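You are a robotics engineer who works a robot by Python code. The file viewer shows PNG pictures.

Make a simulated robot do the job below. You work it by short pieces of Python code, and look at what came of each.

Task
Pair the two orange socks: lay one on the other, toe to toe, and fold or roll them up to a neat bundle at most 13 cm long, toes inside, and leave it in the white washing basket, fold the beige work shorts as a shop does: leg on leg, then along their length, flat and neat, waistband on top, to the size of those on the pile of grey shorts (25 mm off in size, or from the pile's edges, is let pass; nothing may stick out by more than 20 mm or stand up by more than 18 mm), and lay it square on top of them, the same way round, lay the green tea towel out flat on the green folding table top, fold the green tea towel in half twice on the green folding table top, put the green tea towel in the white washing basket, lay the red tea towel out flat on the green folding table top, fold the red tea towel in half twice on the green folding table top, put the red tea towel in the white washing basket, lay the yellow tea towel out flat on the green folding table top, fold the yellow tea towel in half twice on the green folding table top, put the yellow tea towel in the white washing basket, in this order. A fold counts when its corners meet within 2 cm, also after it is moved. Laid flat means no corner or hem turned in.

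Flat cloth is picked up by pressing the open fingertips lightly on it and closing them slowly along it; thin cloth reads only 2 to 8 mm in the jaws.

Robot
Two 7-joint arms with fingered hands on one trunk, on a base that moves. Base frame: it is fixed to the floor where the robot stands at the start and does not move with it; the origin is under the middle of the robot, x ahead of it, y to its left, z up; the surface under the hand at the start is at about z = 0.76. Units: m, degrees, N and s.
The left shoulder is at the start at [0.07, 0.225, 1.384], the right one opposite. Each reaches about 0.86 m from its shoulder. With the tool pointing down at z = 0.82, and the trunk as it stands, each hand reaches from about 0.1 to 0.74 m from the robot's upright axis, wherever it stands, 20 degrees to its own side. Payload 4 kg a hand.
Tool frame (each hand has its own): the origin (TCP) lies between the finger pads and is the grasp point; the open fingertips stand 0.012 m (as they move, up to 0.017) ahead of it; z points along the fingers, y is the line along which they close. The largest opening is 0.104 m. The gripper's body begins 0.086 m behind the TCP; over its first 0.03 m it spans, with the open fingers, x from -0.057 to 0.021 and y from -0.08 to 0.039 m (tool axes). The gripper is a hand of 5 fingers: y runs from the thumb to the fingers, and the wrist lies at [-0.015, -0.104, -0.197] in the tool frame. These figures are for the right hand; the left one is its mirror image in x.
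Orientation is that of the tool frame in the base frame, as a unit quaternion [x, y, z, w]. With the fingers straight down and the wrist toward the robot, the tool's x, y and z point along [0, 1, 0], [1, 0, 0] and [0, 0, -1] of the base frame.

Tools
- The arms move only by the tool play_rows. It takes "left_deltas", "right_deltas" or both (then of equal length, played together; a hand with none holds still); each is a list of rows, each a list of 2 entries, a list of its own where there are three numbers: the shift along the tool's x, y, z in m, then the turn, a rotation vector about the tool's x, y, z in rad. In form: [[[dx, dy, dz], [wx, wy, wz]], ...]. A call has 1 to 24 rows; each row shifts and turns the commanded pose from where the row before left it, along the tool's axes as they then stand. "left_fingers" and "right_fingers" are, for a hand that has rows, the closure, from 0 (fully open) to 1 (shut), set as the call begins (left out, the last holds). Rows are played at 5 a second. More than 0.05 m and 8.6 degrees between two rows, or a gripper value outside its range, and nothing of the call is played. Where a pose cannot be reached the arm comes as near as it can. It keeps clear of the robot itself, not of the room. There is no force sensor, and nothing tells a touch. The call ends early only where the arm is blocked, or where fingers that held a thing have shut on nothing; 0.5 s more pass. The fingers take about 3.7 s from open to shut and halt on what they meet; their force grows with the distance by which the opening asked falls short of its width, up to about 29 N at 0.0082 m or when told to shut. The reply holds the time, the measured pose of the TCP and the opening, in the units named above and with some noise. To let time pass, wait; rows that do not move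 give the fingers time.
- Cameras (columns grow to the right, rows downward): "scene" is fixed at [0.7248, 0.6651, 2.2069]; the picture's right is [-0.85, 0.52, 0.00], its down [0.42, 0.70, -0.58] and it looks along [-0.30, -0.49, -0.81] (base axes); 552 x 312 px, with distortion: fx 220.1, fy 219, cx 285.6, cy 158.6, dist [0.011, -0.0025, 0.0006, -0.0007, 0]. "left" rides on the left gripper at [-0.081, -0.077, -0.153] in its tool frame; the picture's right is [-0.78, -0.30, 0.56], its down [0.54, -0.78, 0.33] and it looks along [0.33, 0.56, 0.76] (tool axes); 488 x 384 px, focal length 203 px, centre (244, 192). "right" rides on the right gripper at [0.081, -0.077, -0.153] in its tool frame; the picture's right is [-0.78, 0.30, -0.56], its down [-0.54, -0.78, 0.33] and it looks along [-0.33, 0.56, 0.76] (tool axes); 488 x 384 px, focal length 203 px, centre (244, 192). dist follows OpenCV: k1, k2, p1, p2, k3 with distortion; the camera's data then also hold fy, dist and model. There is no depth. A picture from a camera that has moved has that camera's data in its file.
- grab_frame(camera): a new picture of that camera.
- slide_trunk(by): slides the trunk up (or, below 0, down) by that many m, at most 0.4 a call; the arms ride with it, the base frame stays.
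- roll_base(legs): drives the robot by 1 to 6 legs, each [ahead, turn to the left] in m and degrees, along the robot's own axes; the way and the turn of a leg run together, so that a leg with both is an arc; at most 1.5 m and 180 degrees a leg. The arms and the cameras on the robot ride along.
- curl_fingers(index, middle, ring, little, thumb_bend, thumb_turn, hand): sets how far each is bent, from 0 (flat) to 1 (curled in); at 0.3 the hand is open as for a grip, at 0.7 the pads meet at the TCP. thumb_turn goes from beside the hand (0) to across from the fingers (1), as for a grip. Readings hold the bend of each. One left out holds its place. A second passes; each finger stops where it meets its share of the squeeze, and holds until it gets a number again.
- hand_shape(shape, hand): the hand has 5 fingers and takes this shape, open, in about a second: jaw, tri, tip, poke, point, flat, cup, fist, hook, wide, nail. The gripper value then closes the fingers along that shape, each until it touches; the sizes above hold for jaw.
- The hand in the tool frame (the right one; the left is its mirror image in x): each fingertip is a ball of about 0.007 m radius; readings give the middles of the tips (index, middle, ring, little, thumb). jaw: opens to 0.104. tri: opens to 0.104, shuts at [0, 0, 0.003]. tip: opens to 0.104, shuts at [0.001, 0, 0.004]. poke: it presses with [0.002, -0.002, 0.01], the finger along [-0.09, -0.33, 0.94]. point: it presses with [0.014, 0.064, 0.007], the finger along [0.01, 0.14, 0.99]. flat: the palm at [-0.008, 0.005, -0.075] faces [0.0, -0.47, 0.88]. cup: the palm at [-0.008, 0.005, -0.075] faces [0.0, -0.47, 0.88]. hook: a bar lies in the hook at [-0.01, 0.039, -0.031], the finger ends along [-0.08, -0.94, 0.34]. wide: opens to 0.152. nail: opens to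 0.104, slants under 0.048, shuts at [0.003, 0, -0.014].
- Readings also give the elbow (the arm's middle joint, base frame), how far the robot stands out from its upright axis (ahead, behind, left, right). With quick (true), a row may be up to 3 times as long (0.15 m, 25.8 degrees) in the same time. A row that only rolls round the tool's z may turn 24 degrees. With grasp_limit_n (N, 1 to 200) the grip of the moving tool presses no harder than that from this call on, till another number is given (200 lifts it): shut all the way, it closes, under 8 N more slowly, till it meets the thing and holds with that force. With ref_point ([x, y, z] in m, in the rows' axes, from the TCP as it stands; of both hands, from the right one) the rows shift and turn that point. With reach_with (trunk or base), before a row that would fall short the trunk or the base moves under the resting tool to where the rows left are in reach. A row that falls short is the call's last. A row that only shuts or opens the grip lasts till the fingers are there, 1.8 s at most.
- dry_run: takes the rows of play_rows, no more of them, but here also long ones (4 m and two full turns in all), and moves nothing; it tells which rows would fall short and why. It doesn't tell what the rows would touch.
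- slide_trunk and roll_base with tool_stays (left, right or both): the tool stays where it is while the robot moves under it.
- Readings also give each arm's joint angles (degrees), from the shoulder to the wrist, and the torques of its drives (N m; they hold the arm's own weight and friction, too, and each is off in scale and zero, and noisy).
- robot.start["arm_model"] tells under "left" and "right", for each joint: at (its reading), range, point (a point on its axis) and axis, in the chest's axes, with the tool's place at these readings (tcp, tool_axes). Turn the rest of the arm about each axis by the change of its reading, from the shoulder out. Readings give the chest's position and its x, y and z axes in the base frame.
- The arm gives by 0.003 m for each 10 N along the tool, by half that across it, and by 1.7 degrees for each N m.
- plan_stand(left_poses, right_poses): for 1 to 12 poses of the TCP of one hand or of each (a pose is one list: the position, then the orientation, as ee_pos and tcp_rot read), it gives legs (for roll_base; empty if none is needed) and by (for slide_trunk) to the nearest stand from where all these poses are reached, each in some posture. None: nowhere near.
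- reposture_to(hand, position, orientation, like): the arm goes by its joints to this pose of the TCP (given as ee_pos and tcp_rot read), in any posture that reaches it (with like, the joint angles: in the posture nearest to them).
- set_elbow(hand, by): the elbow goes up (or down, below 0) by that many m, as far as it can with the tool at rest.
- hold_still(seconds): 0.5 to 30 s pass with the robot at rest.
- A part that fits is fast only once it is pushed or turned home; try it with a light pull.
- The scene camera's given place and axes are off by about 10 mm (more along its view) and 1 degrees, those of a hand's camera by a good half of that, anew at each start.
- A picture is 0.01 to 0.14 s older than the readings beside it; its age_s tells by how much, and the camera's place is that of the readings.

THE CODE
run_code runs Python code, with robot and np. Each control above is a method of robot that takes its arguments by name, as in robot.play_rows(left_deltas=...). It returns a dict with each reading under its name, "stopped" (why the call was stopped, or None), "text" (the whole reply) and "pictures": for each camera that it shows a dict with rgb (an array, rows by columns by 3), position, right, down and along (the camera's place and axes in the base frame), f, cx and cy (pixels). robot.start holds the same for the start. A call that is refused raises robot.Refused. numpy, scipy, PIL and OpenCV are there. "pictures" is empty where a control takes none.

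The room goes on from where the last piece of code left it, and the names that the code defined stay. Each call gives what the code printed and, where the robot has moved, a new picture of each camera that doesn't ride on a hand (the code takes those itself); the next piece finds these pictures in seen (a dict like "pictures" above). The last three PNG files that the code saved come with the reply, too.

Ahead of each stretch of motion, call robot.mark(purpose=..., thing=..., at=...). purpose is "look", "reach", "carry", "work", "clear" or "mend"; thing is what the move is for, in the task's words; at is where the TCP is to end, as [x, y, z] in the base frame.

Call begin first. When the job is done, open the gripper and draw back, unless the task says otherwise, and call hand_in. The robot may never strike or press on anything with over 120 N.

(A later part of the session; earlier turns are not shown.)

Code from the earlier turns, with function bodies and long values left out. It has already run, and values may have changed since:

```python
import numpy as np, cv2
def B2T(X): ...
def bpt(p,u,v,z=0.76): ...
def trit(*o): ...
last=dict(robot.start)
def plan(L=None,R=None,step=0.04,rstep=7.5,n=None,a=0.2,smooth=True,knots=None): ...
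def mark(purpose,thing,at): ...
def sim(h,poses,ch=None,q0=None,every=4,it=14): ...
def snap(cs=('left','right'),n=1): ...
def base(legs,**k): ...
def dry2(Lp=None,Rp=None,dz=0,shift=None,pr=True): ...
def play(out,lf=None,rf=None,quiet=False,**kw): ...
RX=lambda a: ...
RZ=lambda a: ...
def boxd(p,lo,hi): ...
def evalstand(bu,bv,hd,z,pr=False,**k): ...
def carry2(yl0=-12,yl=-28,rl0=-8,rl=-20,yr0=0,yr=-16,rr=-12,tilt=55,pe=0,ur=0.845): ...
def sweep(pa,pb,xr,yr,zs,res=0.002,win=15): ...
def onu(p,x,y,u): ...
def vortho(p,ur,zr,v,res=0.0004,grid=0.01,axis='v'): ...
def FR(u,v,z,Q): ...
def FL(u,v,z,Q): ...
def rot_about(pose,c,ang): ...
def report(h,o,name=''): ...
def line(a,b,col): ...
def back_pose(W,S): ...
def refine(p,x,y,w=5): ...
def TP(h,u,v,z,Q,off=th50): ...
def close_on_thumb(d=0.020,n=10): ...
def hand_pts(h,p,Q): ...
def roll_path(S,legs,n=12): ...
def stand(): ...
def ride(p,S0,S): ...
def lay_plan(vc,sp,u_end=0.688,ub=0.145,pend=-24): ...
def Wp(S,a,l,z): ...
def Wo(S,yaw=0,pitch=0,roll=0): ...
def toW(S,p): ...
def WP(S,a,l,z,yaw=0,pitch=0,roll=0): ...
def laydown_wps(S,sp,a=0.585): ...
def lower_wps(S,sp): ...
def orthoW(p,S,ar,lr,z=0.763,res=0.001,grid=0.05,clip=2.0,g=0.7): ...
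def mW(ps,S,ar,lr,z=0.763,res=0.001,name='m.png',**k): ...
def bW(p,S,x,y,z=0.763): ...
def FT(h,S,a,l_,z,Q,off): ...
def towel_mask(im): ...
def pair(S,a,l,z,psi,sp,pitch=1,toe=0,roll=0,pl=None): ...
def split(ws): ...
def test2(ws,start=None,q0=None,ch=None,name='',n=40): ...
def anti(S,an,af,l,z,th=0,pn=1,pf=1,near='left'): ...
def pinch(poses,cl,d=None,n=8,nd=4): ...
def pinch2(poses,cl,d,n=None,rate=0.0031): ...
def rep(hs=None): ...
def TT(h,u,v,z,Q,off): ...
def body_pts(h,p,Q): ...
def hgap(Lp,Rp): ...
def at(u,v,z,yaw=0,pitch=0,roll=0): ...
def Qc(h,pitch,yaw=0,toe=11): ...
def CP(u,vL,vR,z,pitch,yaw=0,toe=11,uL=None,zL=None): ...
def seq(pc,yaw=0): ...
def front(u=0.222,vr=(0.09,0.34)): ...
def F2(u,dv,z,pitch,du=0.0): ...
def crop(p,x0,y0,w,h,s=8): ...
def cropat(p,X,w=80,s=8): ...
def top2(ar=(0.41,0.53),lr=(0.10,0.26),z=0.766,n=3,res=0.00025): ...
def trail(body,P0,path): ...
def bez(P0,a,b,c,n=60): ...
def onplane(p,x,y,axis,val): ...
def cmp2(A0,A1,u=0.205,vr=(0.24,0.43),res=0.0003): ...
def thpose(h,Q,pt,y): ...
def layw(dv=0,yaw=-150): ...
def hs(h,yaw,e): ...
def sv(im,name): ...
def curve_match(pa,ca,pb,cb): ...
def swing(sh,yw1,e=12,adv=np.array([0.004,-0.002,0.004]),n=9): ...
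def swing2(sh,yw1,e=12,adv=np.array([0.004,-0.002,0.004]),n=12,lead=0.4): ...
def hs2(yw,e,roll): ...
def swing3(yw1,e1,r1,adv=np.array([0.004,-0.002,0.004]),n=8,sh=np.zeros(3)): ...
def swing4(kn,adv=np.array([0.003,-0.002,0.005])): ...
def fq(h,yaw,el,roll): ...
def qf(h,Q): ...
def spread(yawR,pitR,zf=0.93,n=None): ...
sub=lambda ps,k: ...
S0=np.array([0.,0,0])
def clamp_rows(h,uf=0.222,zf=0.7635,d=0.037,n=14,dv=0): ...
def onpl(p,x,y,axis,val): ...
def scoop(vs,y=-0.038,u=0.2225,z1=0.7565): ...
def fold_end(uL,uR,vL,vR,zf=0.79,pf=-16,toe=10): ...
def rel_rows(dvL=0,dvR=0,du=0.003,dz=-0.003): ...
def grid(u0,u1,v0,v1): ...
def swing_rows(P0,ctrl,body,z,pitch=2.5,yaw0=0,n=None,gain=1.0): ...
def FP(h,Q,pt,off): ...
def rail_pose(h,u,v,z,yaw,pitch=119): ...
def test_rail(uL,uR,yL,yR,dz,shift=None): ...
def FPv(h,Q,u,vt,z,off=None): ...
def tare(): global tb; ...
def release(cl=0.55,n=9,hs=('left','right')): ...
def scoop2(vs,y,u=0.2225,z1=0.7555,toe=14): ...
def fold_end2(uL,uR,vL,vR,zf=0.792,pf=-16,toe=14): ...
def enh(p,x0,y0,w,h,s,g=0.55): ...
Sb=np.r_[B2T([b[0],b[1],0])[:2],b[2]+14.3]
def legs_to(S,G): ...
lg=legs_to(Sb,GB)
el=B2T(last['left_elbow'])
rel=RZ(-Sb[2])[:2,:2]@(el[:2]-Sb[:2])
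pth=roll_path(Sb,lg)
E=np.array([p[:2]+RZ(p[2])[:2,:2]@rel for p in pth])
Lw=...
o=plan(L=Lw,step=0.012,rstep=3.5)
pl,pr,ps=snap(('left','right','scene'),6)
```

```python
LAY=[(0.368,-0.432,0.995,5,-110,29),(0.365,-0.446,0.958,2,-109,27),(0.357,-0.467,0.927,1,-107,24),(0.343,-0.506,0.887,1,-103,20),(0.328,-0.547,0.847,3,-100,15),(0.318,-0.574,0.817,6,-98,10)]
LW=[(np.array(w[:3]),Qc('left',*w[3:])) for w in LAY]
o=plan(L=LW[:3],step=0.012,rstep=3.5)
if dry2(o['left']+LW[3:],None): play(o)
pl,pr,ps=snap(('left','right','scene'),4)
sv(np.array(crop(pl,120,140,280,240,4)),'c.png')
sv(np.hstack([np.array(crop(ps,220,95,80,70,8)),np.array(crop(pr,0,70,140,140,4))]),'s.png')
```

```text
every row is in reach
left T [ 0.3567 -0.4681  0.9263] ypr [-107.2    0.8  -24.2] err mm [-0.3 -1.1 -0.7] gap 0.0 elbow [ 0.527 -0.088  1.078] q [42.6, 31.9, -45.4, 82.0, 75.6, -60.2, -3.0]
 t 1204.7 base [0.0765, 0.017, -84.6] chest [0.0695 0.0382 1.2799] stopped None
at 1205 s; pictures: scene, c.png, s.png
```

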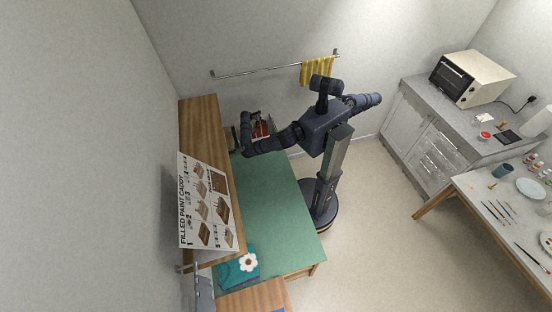

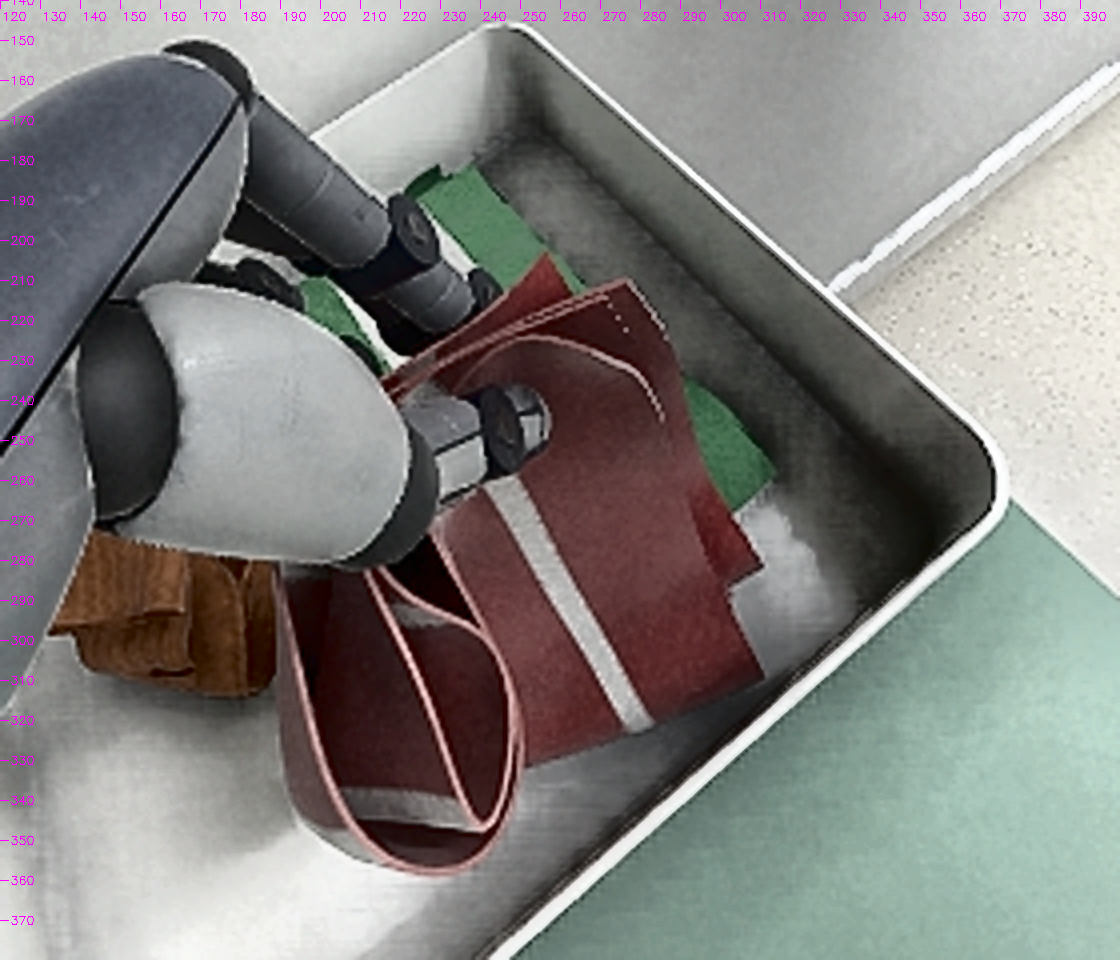

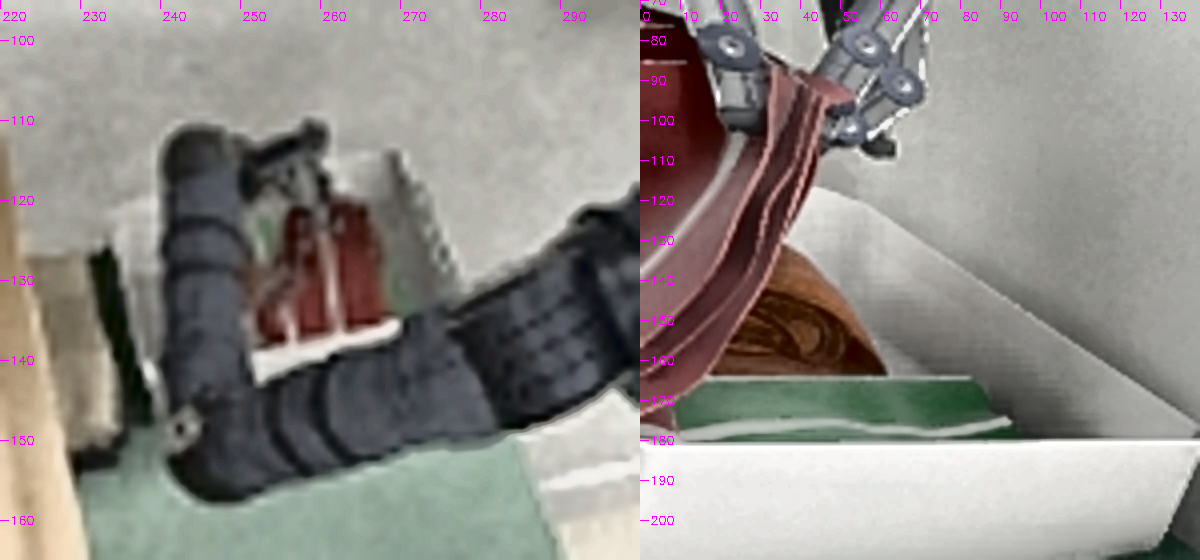

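```python
for nm,xy in (('L12 tail',(311,310)),('L34 tail',(311,281.5)),('L12 s1',(279.5,322)),('green near right',(314,259)),('green far right',(238,181))):
    print(nm,[bpt(pl,*xy,z).round(3).tolist() for z in (0.768,0.785,0.80)])
print(trit((pl,311,310),(ps,267.5,135.5)),trit((pl,279.5,322),(ps,262,137)))
print(trit((pl,225,357),(ps,253,132)))
print(B2T(pl['position']))
mW([pl,ps],S0,(0.24,0.5),(-0.66,-0.36),0.775,0.0006)
```

```text
L12 tail [[0.335, -0.395, 0.768], [0.337, -0.395, 0.785], [0.338, -0.395, 0.8]]
L34 tail [[0.311, -0.42, 0.768], [0.313, -0.419, 0.785], [0.316, -0.417, 0.8]]
L12 s1 [[0.377, -0.408, 0.768], [0.377, -0.407, 0.785], [0.376, -0.407, 0.8]]
green near right [[0.285, -0.44, 0.768], [0.29, -0.437, 0.785], [0.293, -0.435, 0.8]]
green far right [[0.292, -0.638, 0.768], [0.296, -0.625, 0.785], [0.299, -0.614, 0.8]]
(array([ 0.3422, -0.395 ,  0.837 ]), [0.0009, 0.0009]) (array([ 0.3819, -0.4071,  0.8192]), [0.0068, 0.0068])
(array([ 0.4391, -0.4158,  0.8845]), [0.0156, 0.0156])
[ 0.364  -0.3952  1.0879]
at 1205 s; pictures: m.png
```

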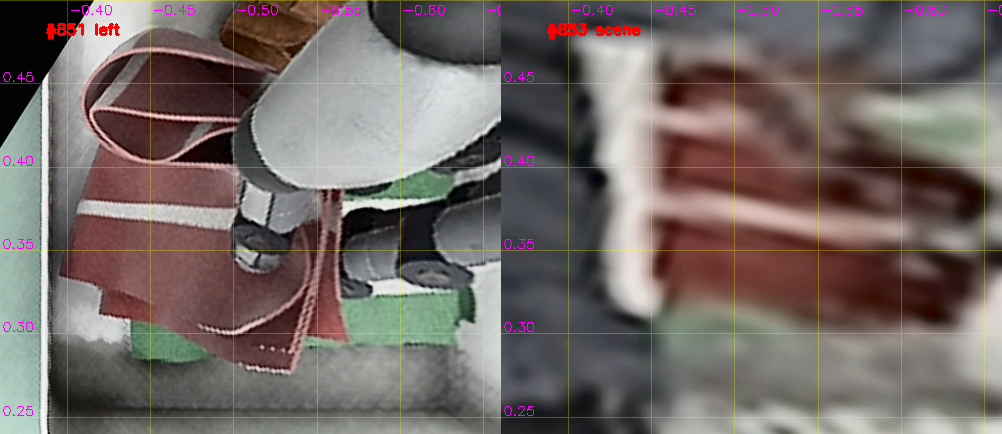

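```python
LAY2=[(0.343,-0.508,0.890,1,-103,19),(0.327,-0.553,0.852,3,-99,13)]
LW=[(np.array(w[:3]),Qc('left',*w[3:])) for w in LAY2]
o=plan(L=LW,step=0.012,rstep=3.5)
if dry2(o['left'],None): play(o)
pl,pr,ps=snap(('left','right','scene'),4)
sv(np.array(crop(pl,120,130,320,254,4)),'c.png')
sv(np.hstack([np.array(crop(ps,220,95,80,70,8)),np.array(crop(pr,0,70,140,140,4))]),'s.png')
mW([pl,ps],S0,(0.24,0.5),(-0.66,-0.36),0.778,0.0006)
```

```text
every row is in reach
left T [ 0.3261 -0.554   0.8508] ypr [-99.4   2.8 -13.2] err mm [-0.9 -1.  -1.2] gap 0.0 elbow [ 0.462 -0.148  1.067] q [46.2, 16.8, -53.2, 62.9, 55.3, -46.1, 3.6]
 t 1207.7 base [0.0765, 0.017, -84.6] chest [0.0694 0.0381 1.2804] stopped None
at 1208 s; pictures: scene, c.png, s.png, m.png
```

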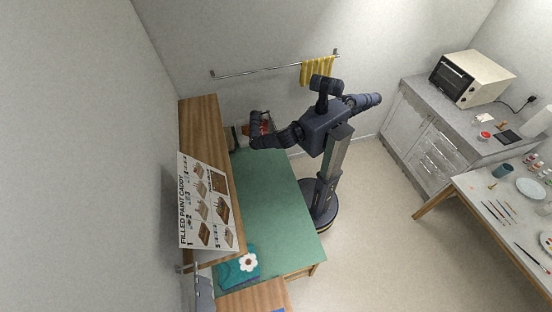

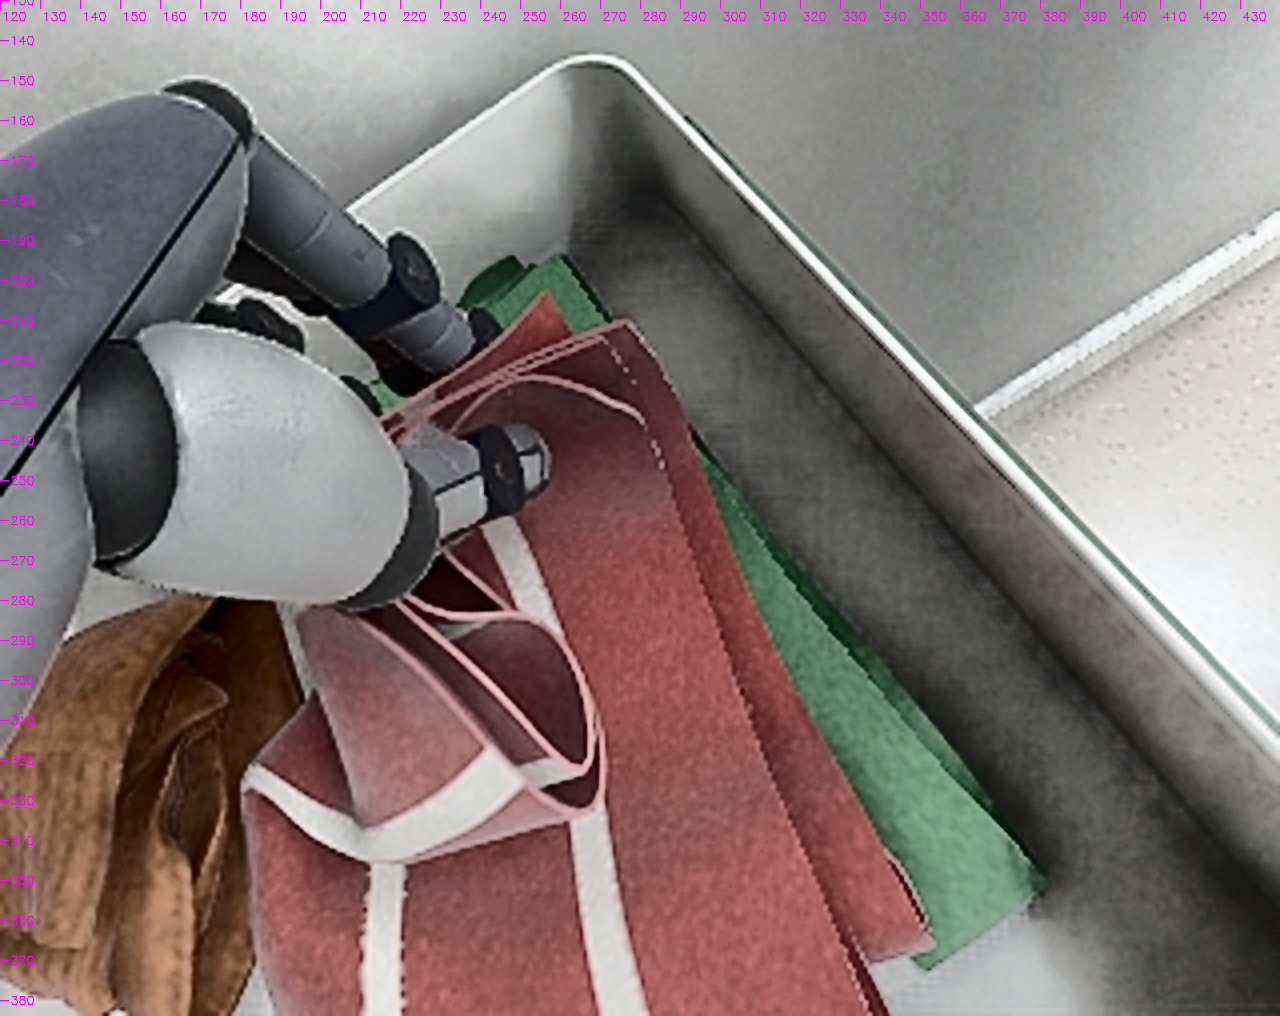

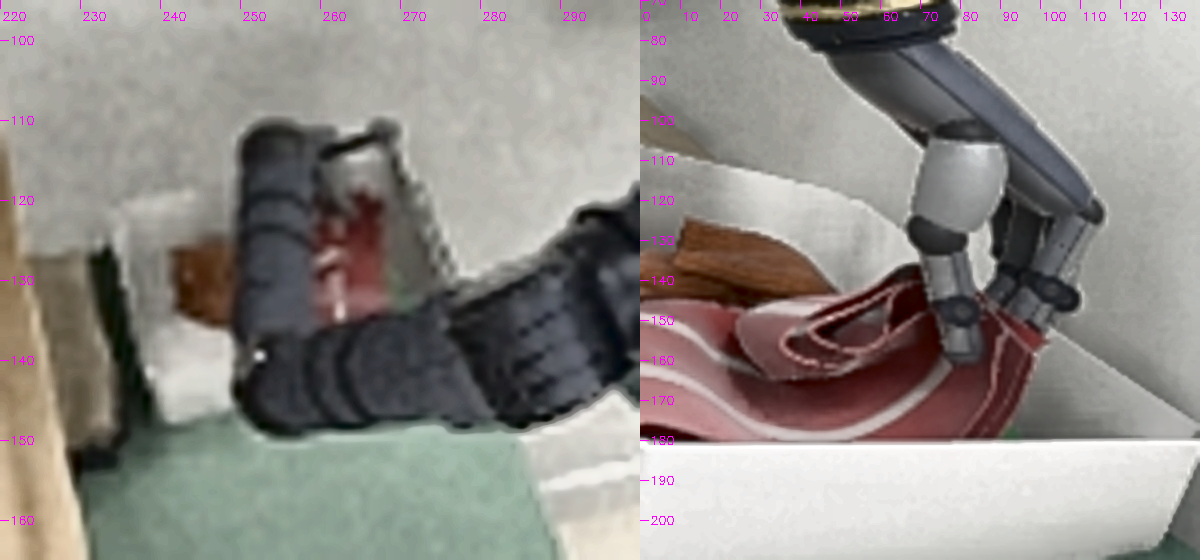

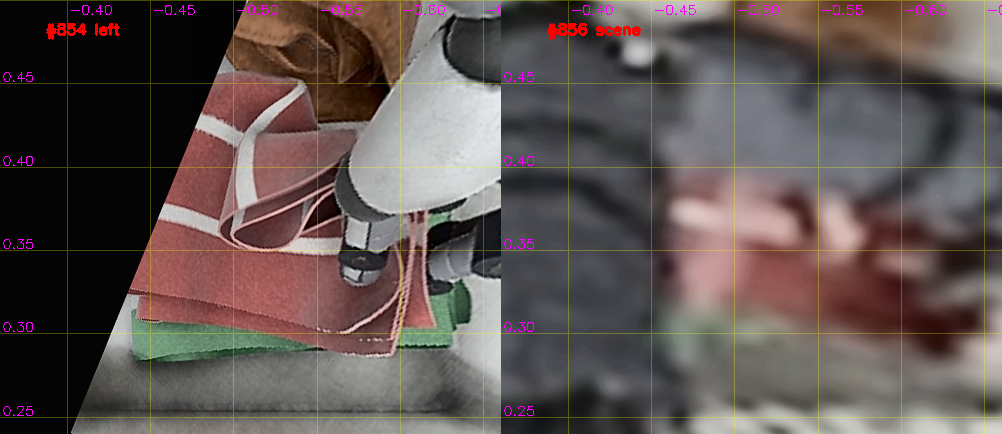

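```python
UP=[(0.330,-0.532,0.888,0,-100,14),(0.341,-0.488,0.955,-4,-99,18),(0.349,-0.447,1.006,-8,-96,20)]
DN=[(0.349,-0.438,0.985,-10,-95,20),(0.345,-0.475,0.960,-14,-100,15),(0.336,-0.525,0.922,-16,-106,10),(0.328,-0.565,0.872,-10,-104,8),(0.321,-0.588,0.82,2,-98,8)]
mk=lambda L:[(np.array(w[:3]),Qc('left',*w[3:])) for w in L]
o=plan(L=mk(UP),step=0.016,rstep=3.5)
mark('mend','red tea towel',UP[-1][:3])
ok=dry2(o['left'],None); ok2=dry2(mk(UP)+mk(DN),None)
if ok: play(o)
pl,pr,ps=snap(('left','right','scene'),3)
sv(np.array(crop(pl,120,130,320,254,4)),'c.png')
sv(np.hstack([np.array(crop(ps,220,95,80,70,8)),np.array(crop(pr,0,40,140,140,4))]),'s.png')
```

```text
every row is in reach
   every row is in reach
left T [ 0.3494 -0.4478  1.0053] ypr [-96.1  -7.9 -19.8] err mm [ 0.4 -0.8 -0.7] gap 0.0 elbow [ 0.546 -0.1    1.11 ] q [49.8, 34.5, -46.8, 96.7, 64.4, -74.8, 26.2]
 t 1211.3 base [0.0765, 0.017, -84.6] chest [0.0694 0.0382 1.2809] stopped None
at 1212 s; pictures: scene, c.png, s.png
```

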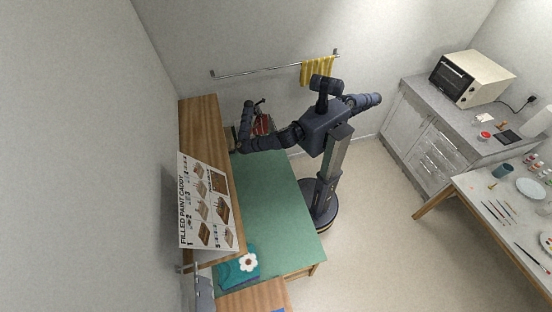

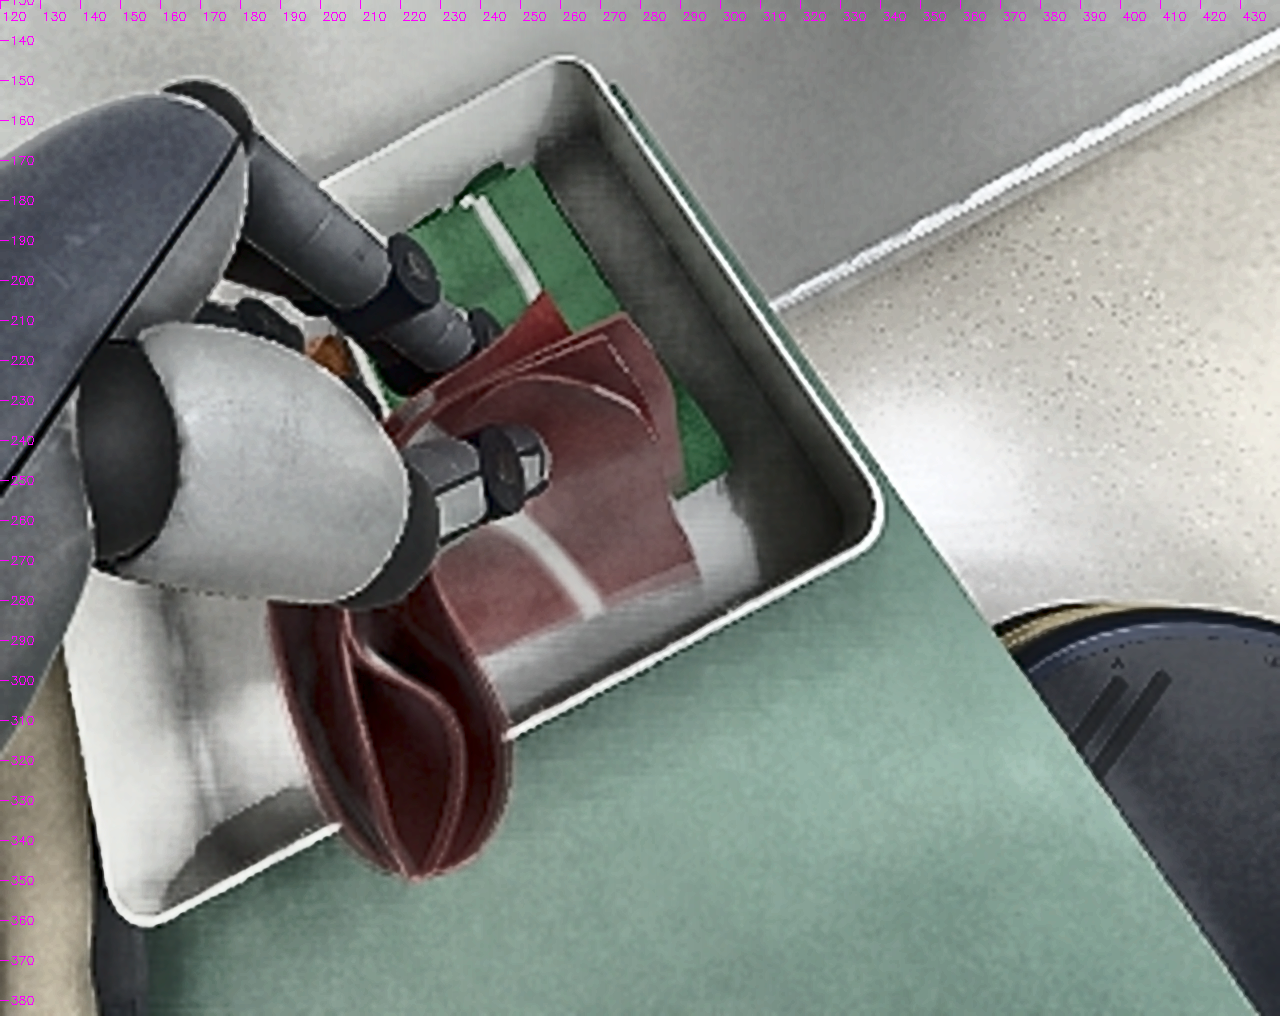

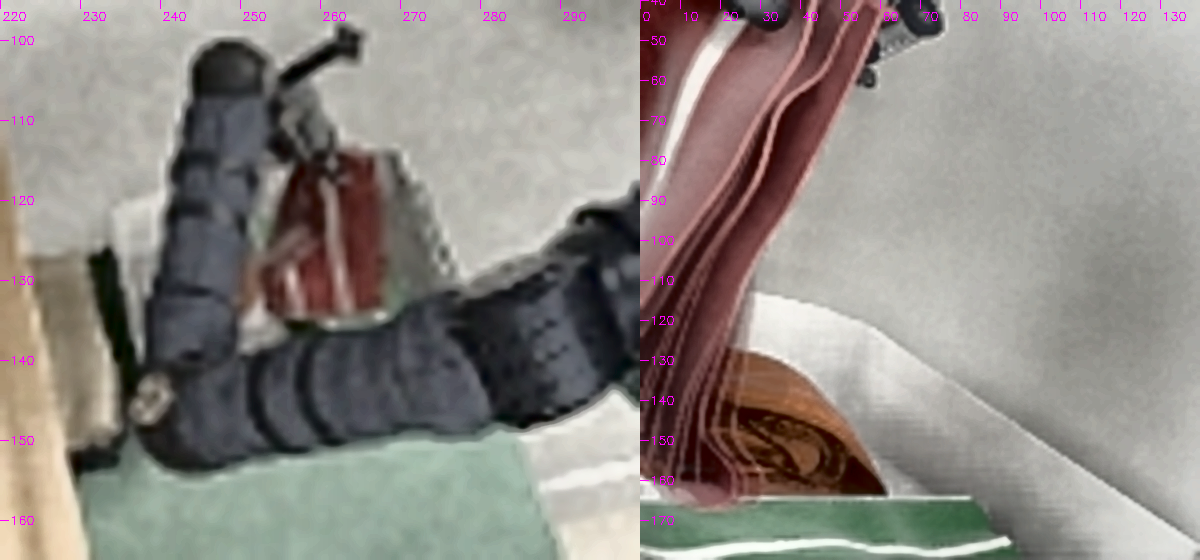

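```python
print([bpt(pl,294,276,z).round(3).tolist() for z in (0.83,0.85)])
DN=[(0.351,-0.442,0.986,-10,-97,20),(0.351,-0.482,0.958,-16,-104,14),(0.346,-0.532,0.918,-22,-110,8)]
o=plan(L=mk(DN),step=0.012,rstep=3.5)
mark('carry','red tea towel',[0.321,-0.588,0.82])
if dry2(o['left'],None): play(o)
pl,pr,ps=snap(('left','right','scene'),3)
sv(np.array(crop(pl,80,110,360,274,3)),'c.png')
sv(np.hstack([np.array(crop(ps,220,95,80,70,8)),np.array(crop(pr,0,60,140,140,4))]),'s.png')
mW([pl,ps],S0,(0.24,0.5),(-0.66,-0.36),0.778,0.0006)
```

```text
[[0.327, -0.403, 0.83], [0.327, -0.402, 0.85]]
   every row is in reach
left T [ 0.3457 -0.5329  0.9175] ypr [-110.3  -21.9   -8.2] err mm [-0.3 -0.9 -0.5] gap 0.0 elbow [ 0.442 -0.217  1.143] q [63.4, 9.6, -58.6, 49.1, 62.3, -76.7, -5.4]
 t 1215.8 base [0.0765, 0.017, -84.6] chest [0.0694 0.0382 1.2809] stopped None
at 1216 s; pictures: scene, c.png, s.png, m.png
```

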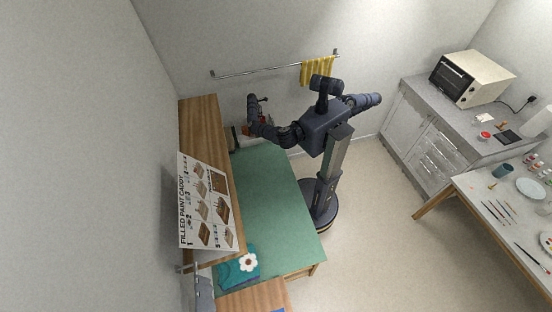

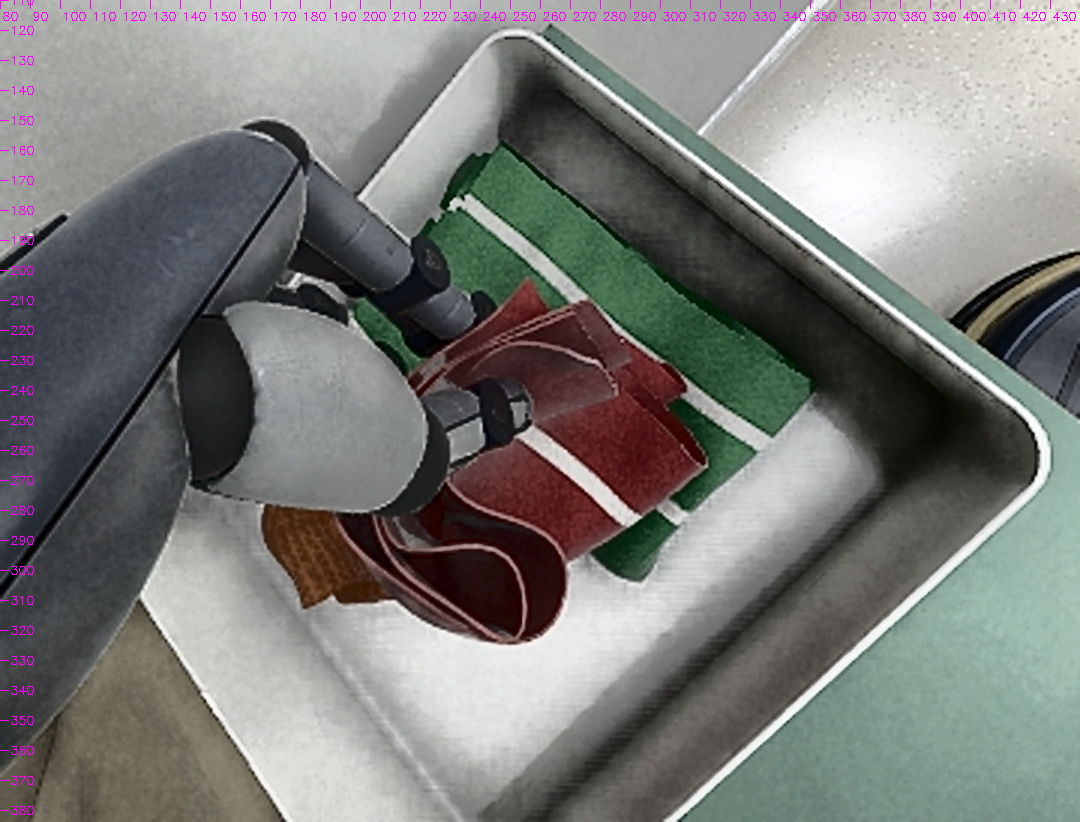

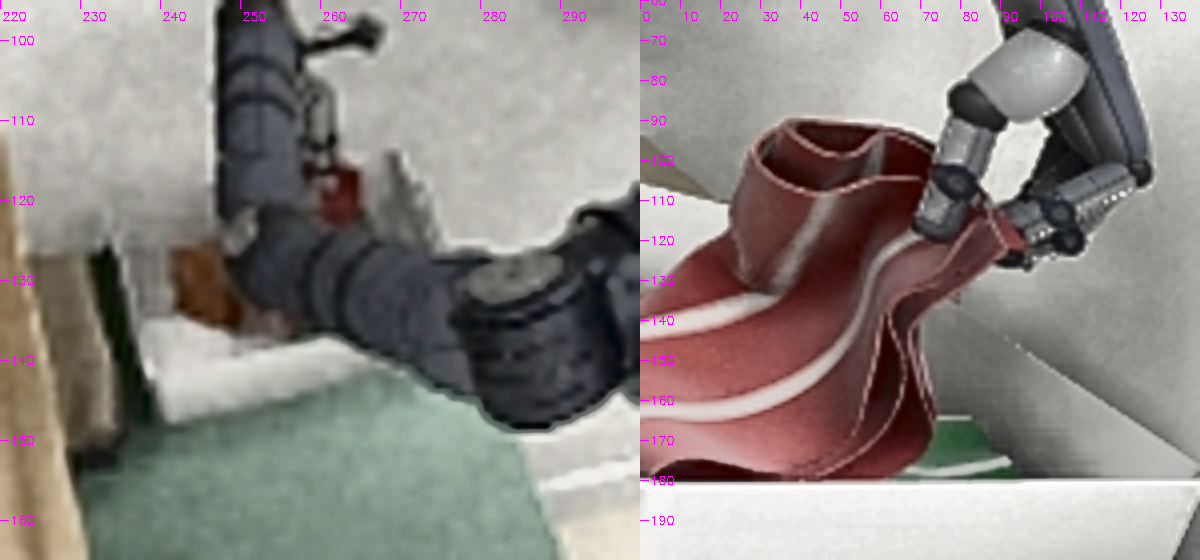

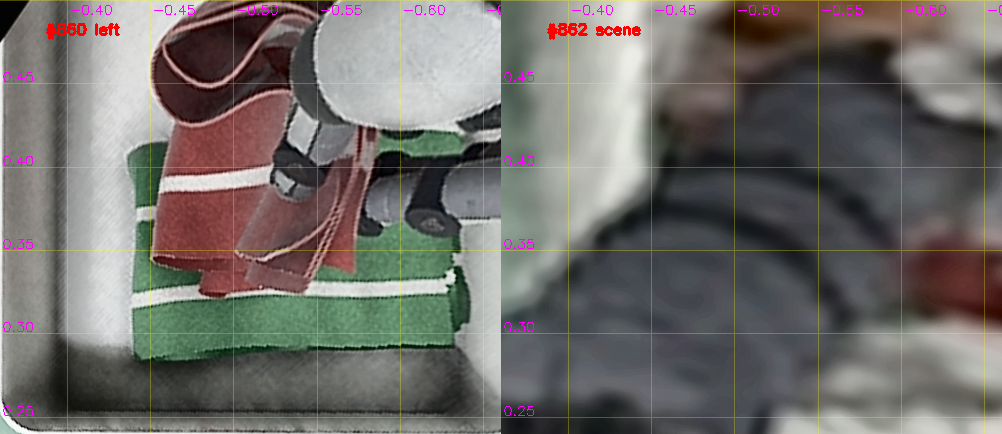

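```python
UP=[(0.342,-0.49,0.965,-10,-106,18),(0.336,-0.445,1.008,2,-104,28),(0.335,-0.428,1.008,5,-104,30)]
DN=[(0.335,-0.431,0.975,4,-107,30),(0.335,-0.446,0.945,2,-118,28),(0.333,-0.470,0.915,0,-135,23),(0.328,-0.510,0.885,-3,-145,15),(0.322,-0.555,0.85,-3,-125,10),(0.316,-0.588,0.82,4,-98,8)]
o=plan(L=mk(UP),step=0.014,rstep=3.5)
mark('mend','red tea towel',UP[-1][:3])
o2=plan(L=mk(UP)+mk(DN),n=24)
ok=dry2(o['left'],None); ok2=dry2(o2['left'],None)
if ok and ok2: play(o)
pl,pr,ps=snap(('left','right','scene'),3)
sv(np.array(crop(pl,120,130,320,254,3)),'c.png')
sv(np.hstack([np.array(crop(ps,220,95,80,70,8)),np.array(crop(pr,0,40,140,140,4))]),'s.png')
```

```text
every row is in reach
   every row is in reach
left T [ 0.3352 -0.429   1.0073] ypr [-104.     4.9  -30. ] err mm [ 0.2 -1.  -0.7] gap 0.0 elbow [ 0.551 -0.052  1.083] q [39.0, 38.7, -38.9, 100.2, 77.2, -61.9, 10.8]
 t 1219.7 base [0.0765, 0.017, -84.6] chest [0.0696 0.0384 1.2793] stopped None
at 1220 s; pictures: scene, c.png, s.png
```

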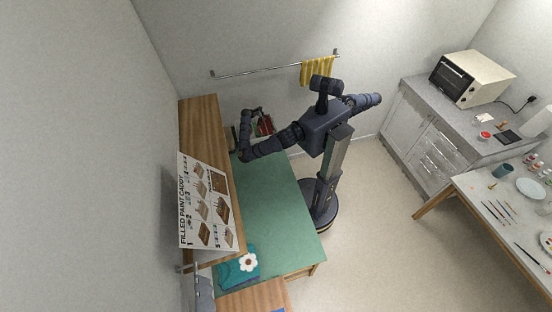

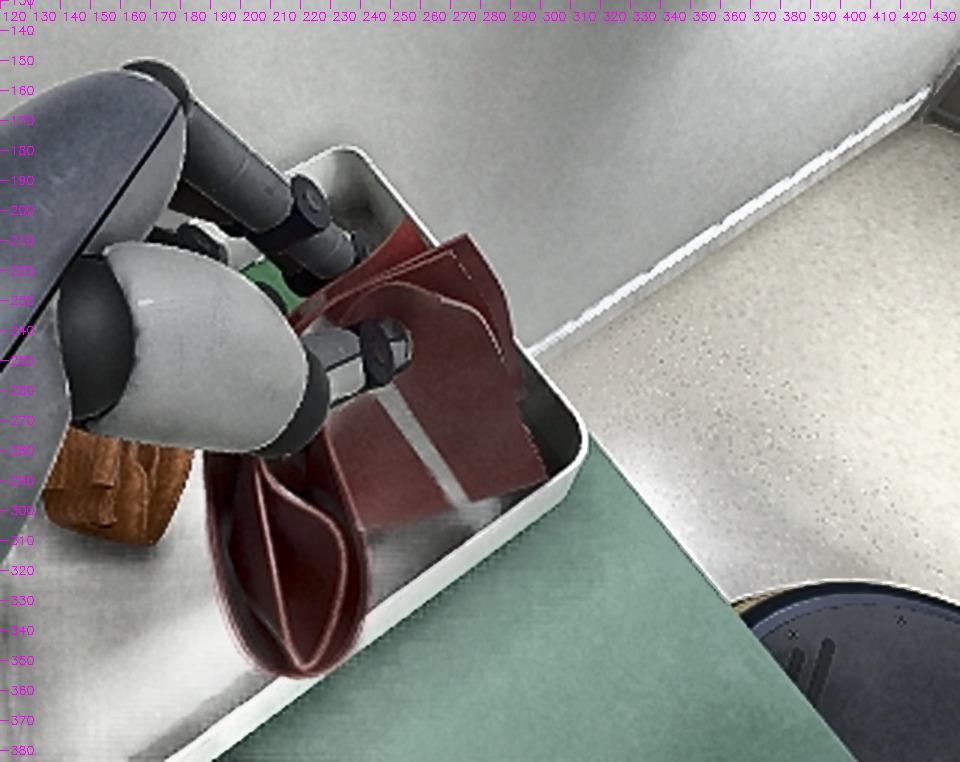

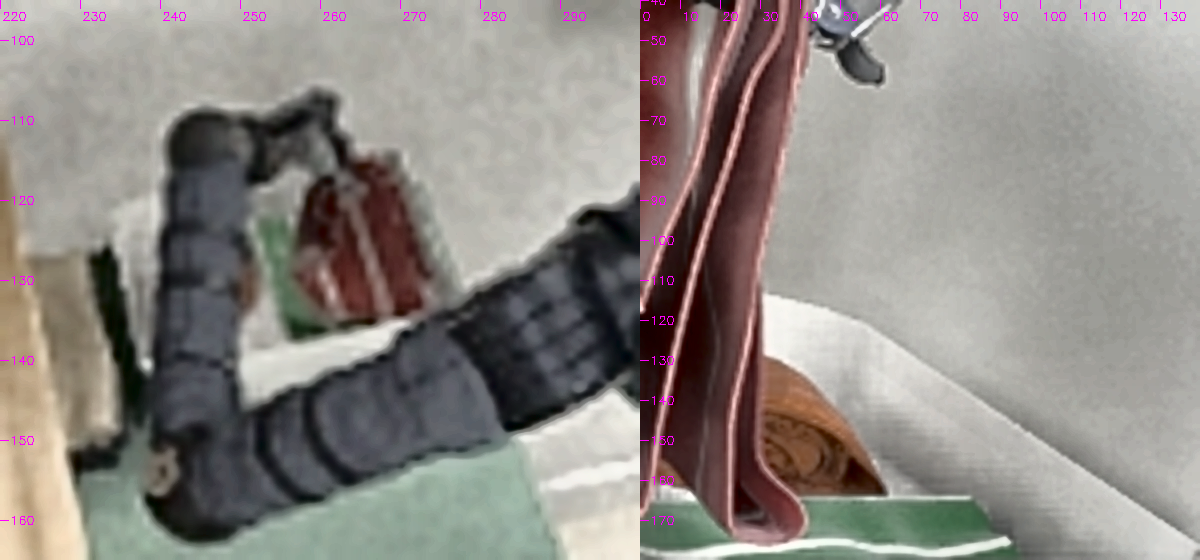

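```python
DN=[(0.336,-0.437,0.998,5,-104,30),(0.336,-0.436,0.972,5,-105,30),(0.335,-0.446,0.945,3,-116,28),(0.333,-0.470,0.915,0,-135,23)]
o=plan(L=mk(DN),step=0.012,rstep=4)
mark('carry','red tea towel',[0.316,-0.588,0.82])
if dry2(o['left'],None): play(o)
pl,pr,ps=snap(('left','right','scene'),3)
sv(np.array(crop(pl,80,110,360,274,3)),'c.png')
sv(np.hstack([np.array(crop(ps,220,95,80,70,8)),np.array(crop(pr,0,60,140,140,4))]),'s.png')
mW([pl,ps],S0,(0.24,0.5),(-0.66,-0.36),0.778,0.0006)
```

```text
every row is in reach
left T [ 0.3326 -0.4706  0.914 ] ypr [-135.     0.1  -23.3] err mm [-0.4 -0.6 -1. ] gap 0.0 elbow [ 0.489 -0.151  1.092] q [50.8, 21.0, -47.4, 61.8, 86.5, -76.0, -35.6]
 t 1225.3 base [0.0765, 0.017, -84.6] chest [0.0693 0.0379 1.2792] stopped None
at 1226 s; pictures: scene, c.png, s.png, m.png
```

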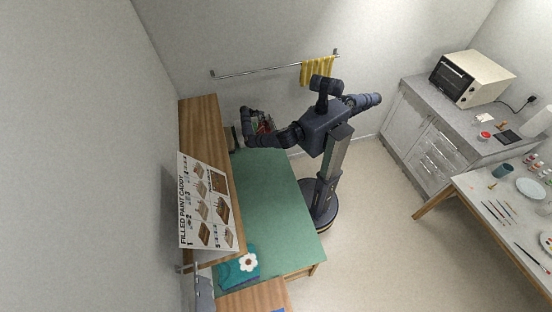

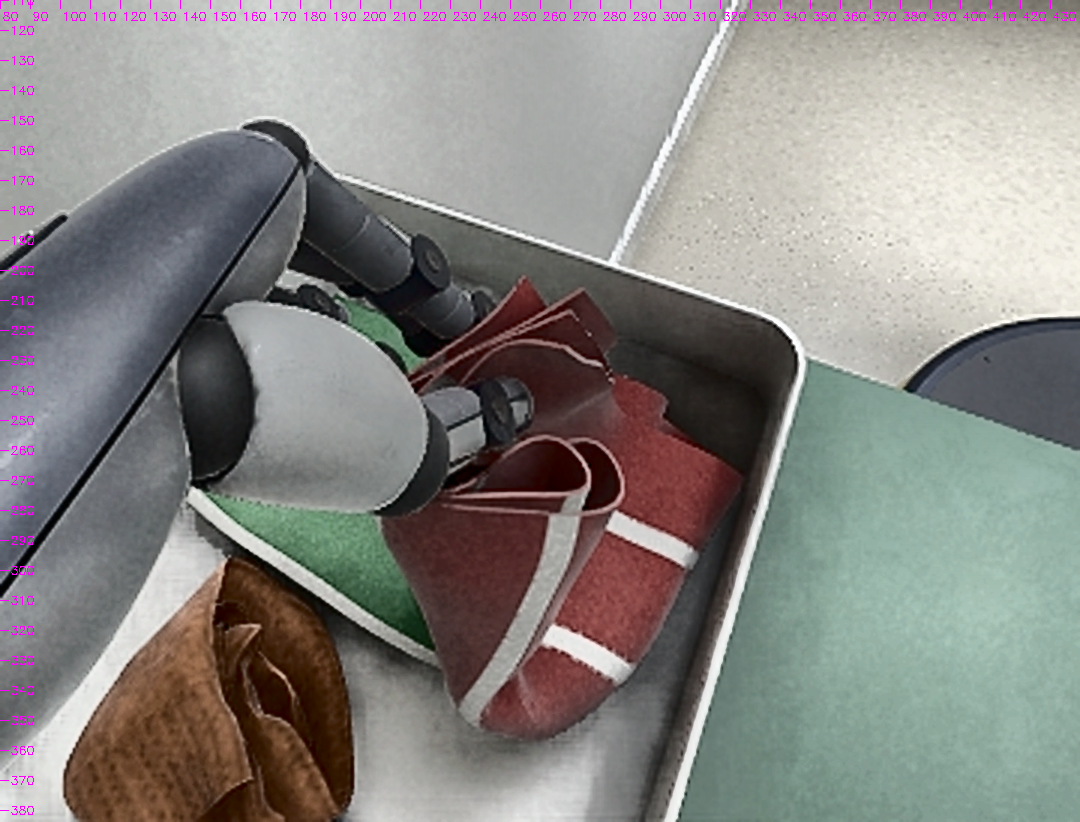

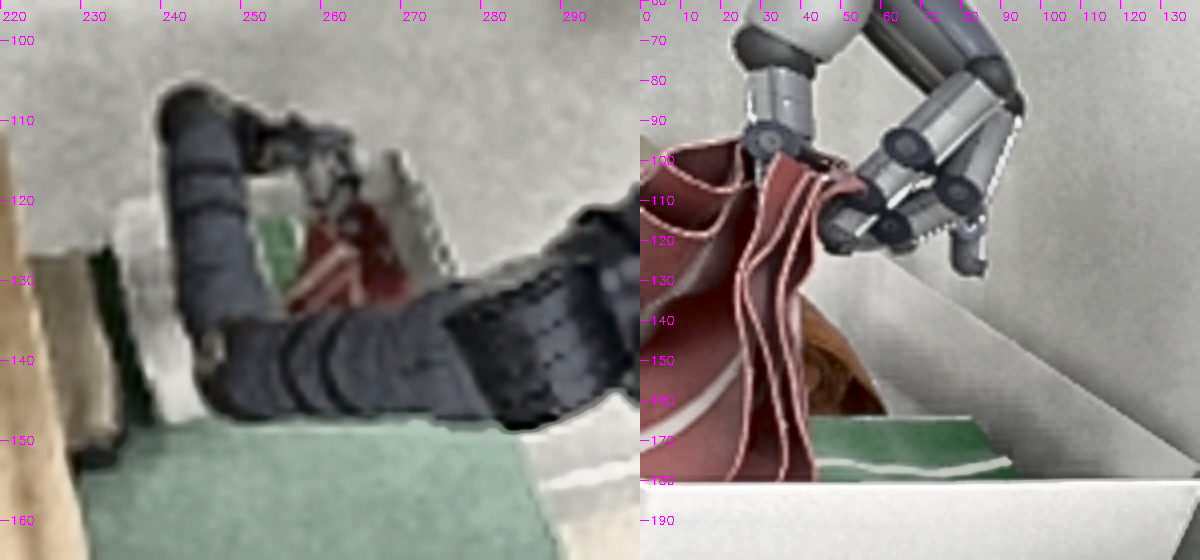

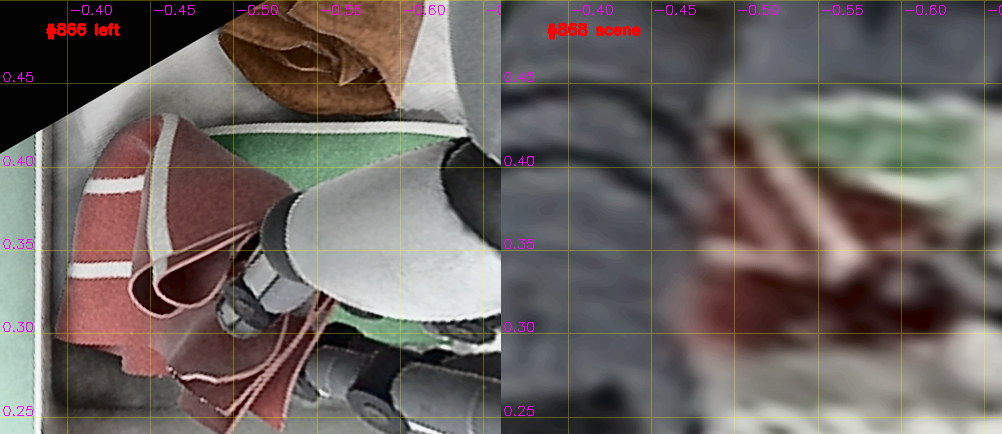

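```python
DN=[(0.38,-0.462,0.928,0,-125,14),(0.425,-0.475,0.925,-2,-118,6),(0.432,-0.515,0.898,-4,-115,3),(0.425,-0.55,0.872,-4,-110,3)]
FIN=[(0.385,-0.58,0.85,-2,-104,4),(0.345,-0.588,0.833,1,-100,6),(0.318,-0.588,0.82,4,-98,8)]
o=plan(L=mk(DN),step=0.012,rstep=4)
print(dry2(o['left']+mk(FIN),None))
print(sim('left',o['left']+mk(FIN)))
```

```text
   every row is in reach
True
0 [ 0.33 -0.47  0.92] [-135.   -0.  -23.] err 0.000 [ 51.  22. -48.  63.  87. -75. -35.] elb [ 0.49 -0.15  1.09] wr [ 0.47 -0.46  1.09]
4 [ 0.35 -0.47  0.92] [-132.   -0.  -20.] err 0.000 [ 51.  26. -50.  68.  87. -72. -31.] elb [ 0.51 -0.14  1.1 ] wr [ 0.48 -0.44  1.1 ]
8 [ 0.37 -0.46  0.93] [-127.   -0.  -16.] err 0.000 [ 50.  31. -52.  76.  84. -67. -26.] elb [ 0.53 -0.11  1.1 ] wr [ 0.49 -0.42  1.11]
12 [ 0.4  -0.46  0.93] [-122.   -1.  -11.] err 0.000 [ 50.  35. -53.  79.  79. -64. -21.] elb [ 0.55 -0.1   1.11] wr [ 0.5  -0.41  1.12]
16 [ 0.43 -0.48  0.92] [-118.   -2.   -6.] err 0.000 [ 52.  36. -55.  79.  74. -61. -17.] elb [ 0.55 -0.1   1.12] wr [ 0.5  -0.41  1.12]
20 [ 0.43 -0.51  0.9 ] [-115.   -4.   -3.] err 0.000 [ 54.  30. -57.  68.  70. -59. -18.] elb [ 0.53 -0.13  1.12] wr [ 0.5  -0.44  1.1 ]
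24 [ 0.43 -0.54  0.88] [-112.   -4.   -3.] err 0.000 [ 56.  24. -58.  58.  68. -56. -18.] elb [ 0.5  -0.16  1.11] wr [ 0.49 -0.46  1.08]
28 [ 0.42 -0.55  0.87] [-110.   -4.   -3.] err 0.000 [ 56.  21. -58.  54.  67. -54. -18.] elb [ 0.49 -0.17  1.11] wr [ 0.48 -0.47  1.07]
31 [ 0.32 -0.59  0.82] [-98.   4.  -8.] err 0.000 [ 50.  10. -60.  49.  52. -38.   5.] elb [ 0.43 -0.18  1.08] wr [ 0.38 -0.48  1.01]
[ 50.3963   9.9527 -60.3022  49.4859  52.3019 -37.512    4.97  ]
at 1226 s; pictures: scene
```

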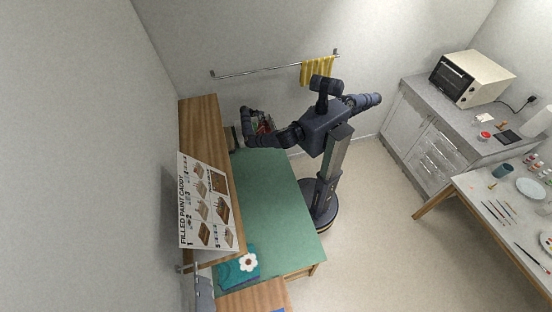

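```python
o=plan(L=mk(DN[:3]),step=0.014,rstep=4)
if dry2(o['left'],None): play(o)
pl,pr,ps=snap(('left','right','scene'),3)
sv(np.array(crop(pl,80,110,360,274,3)),'c.png')
sv(np.hstack([np.array(crop(ps,220,95,80,70,8)),np.array(crop(pr,0,60,140,140,4))]),'s.png')
mW([pl,ps],S0,(0.24,0.56),(-0.66,-0.36),0.778,0.0006)
```

```text
every row is in reach
left T [ 0.4314 -0.5161  0.897 ] ypr [-115.3   -3.9   -3.4] err mm [-0.6 -1.1 -1. ] gap 0.0 elbow [ 0.514 -0.135  1.102] q [51.7, 26.5, -50.5, 65.8, 65.8, -61.7, -20.9]
 t 1229.6 base [0.0765, 0.017, -84.6] chest [0.0693 0.0381 1.2792] stopped None
at 1230 s; pictures: scene, c.png, s.png, m.png
```

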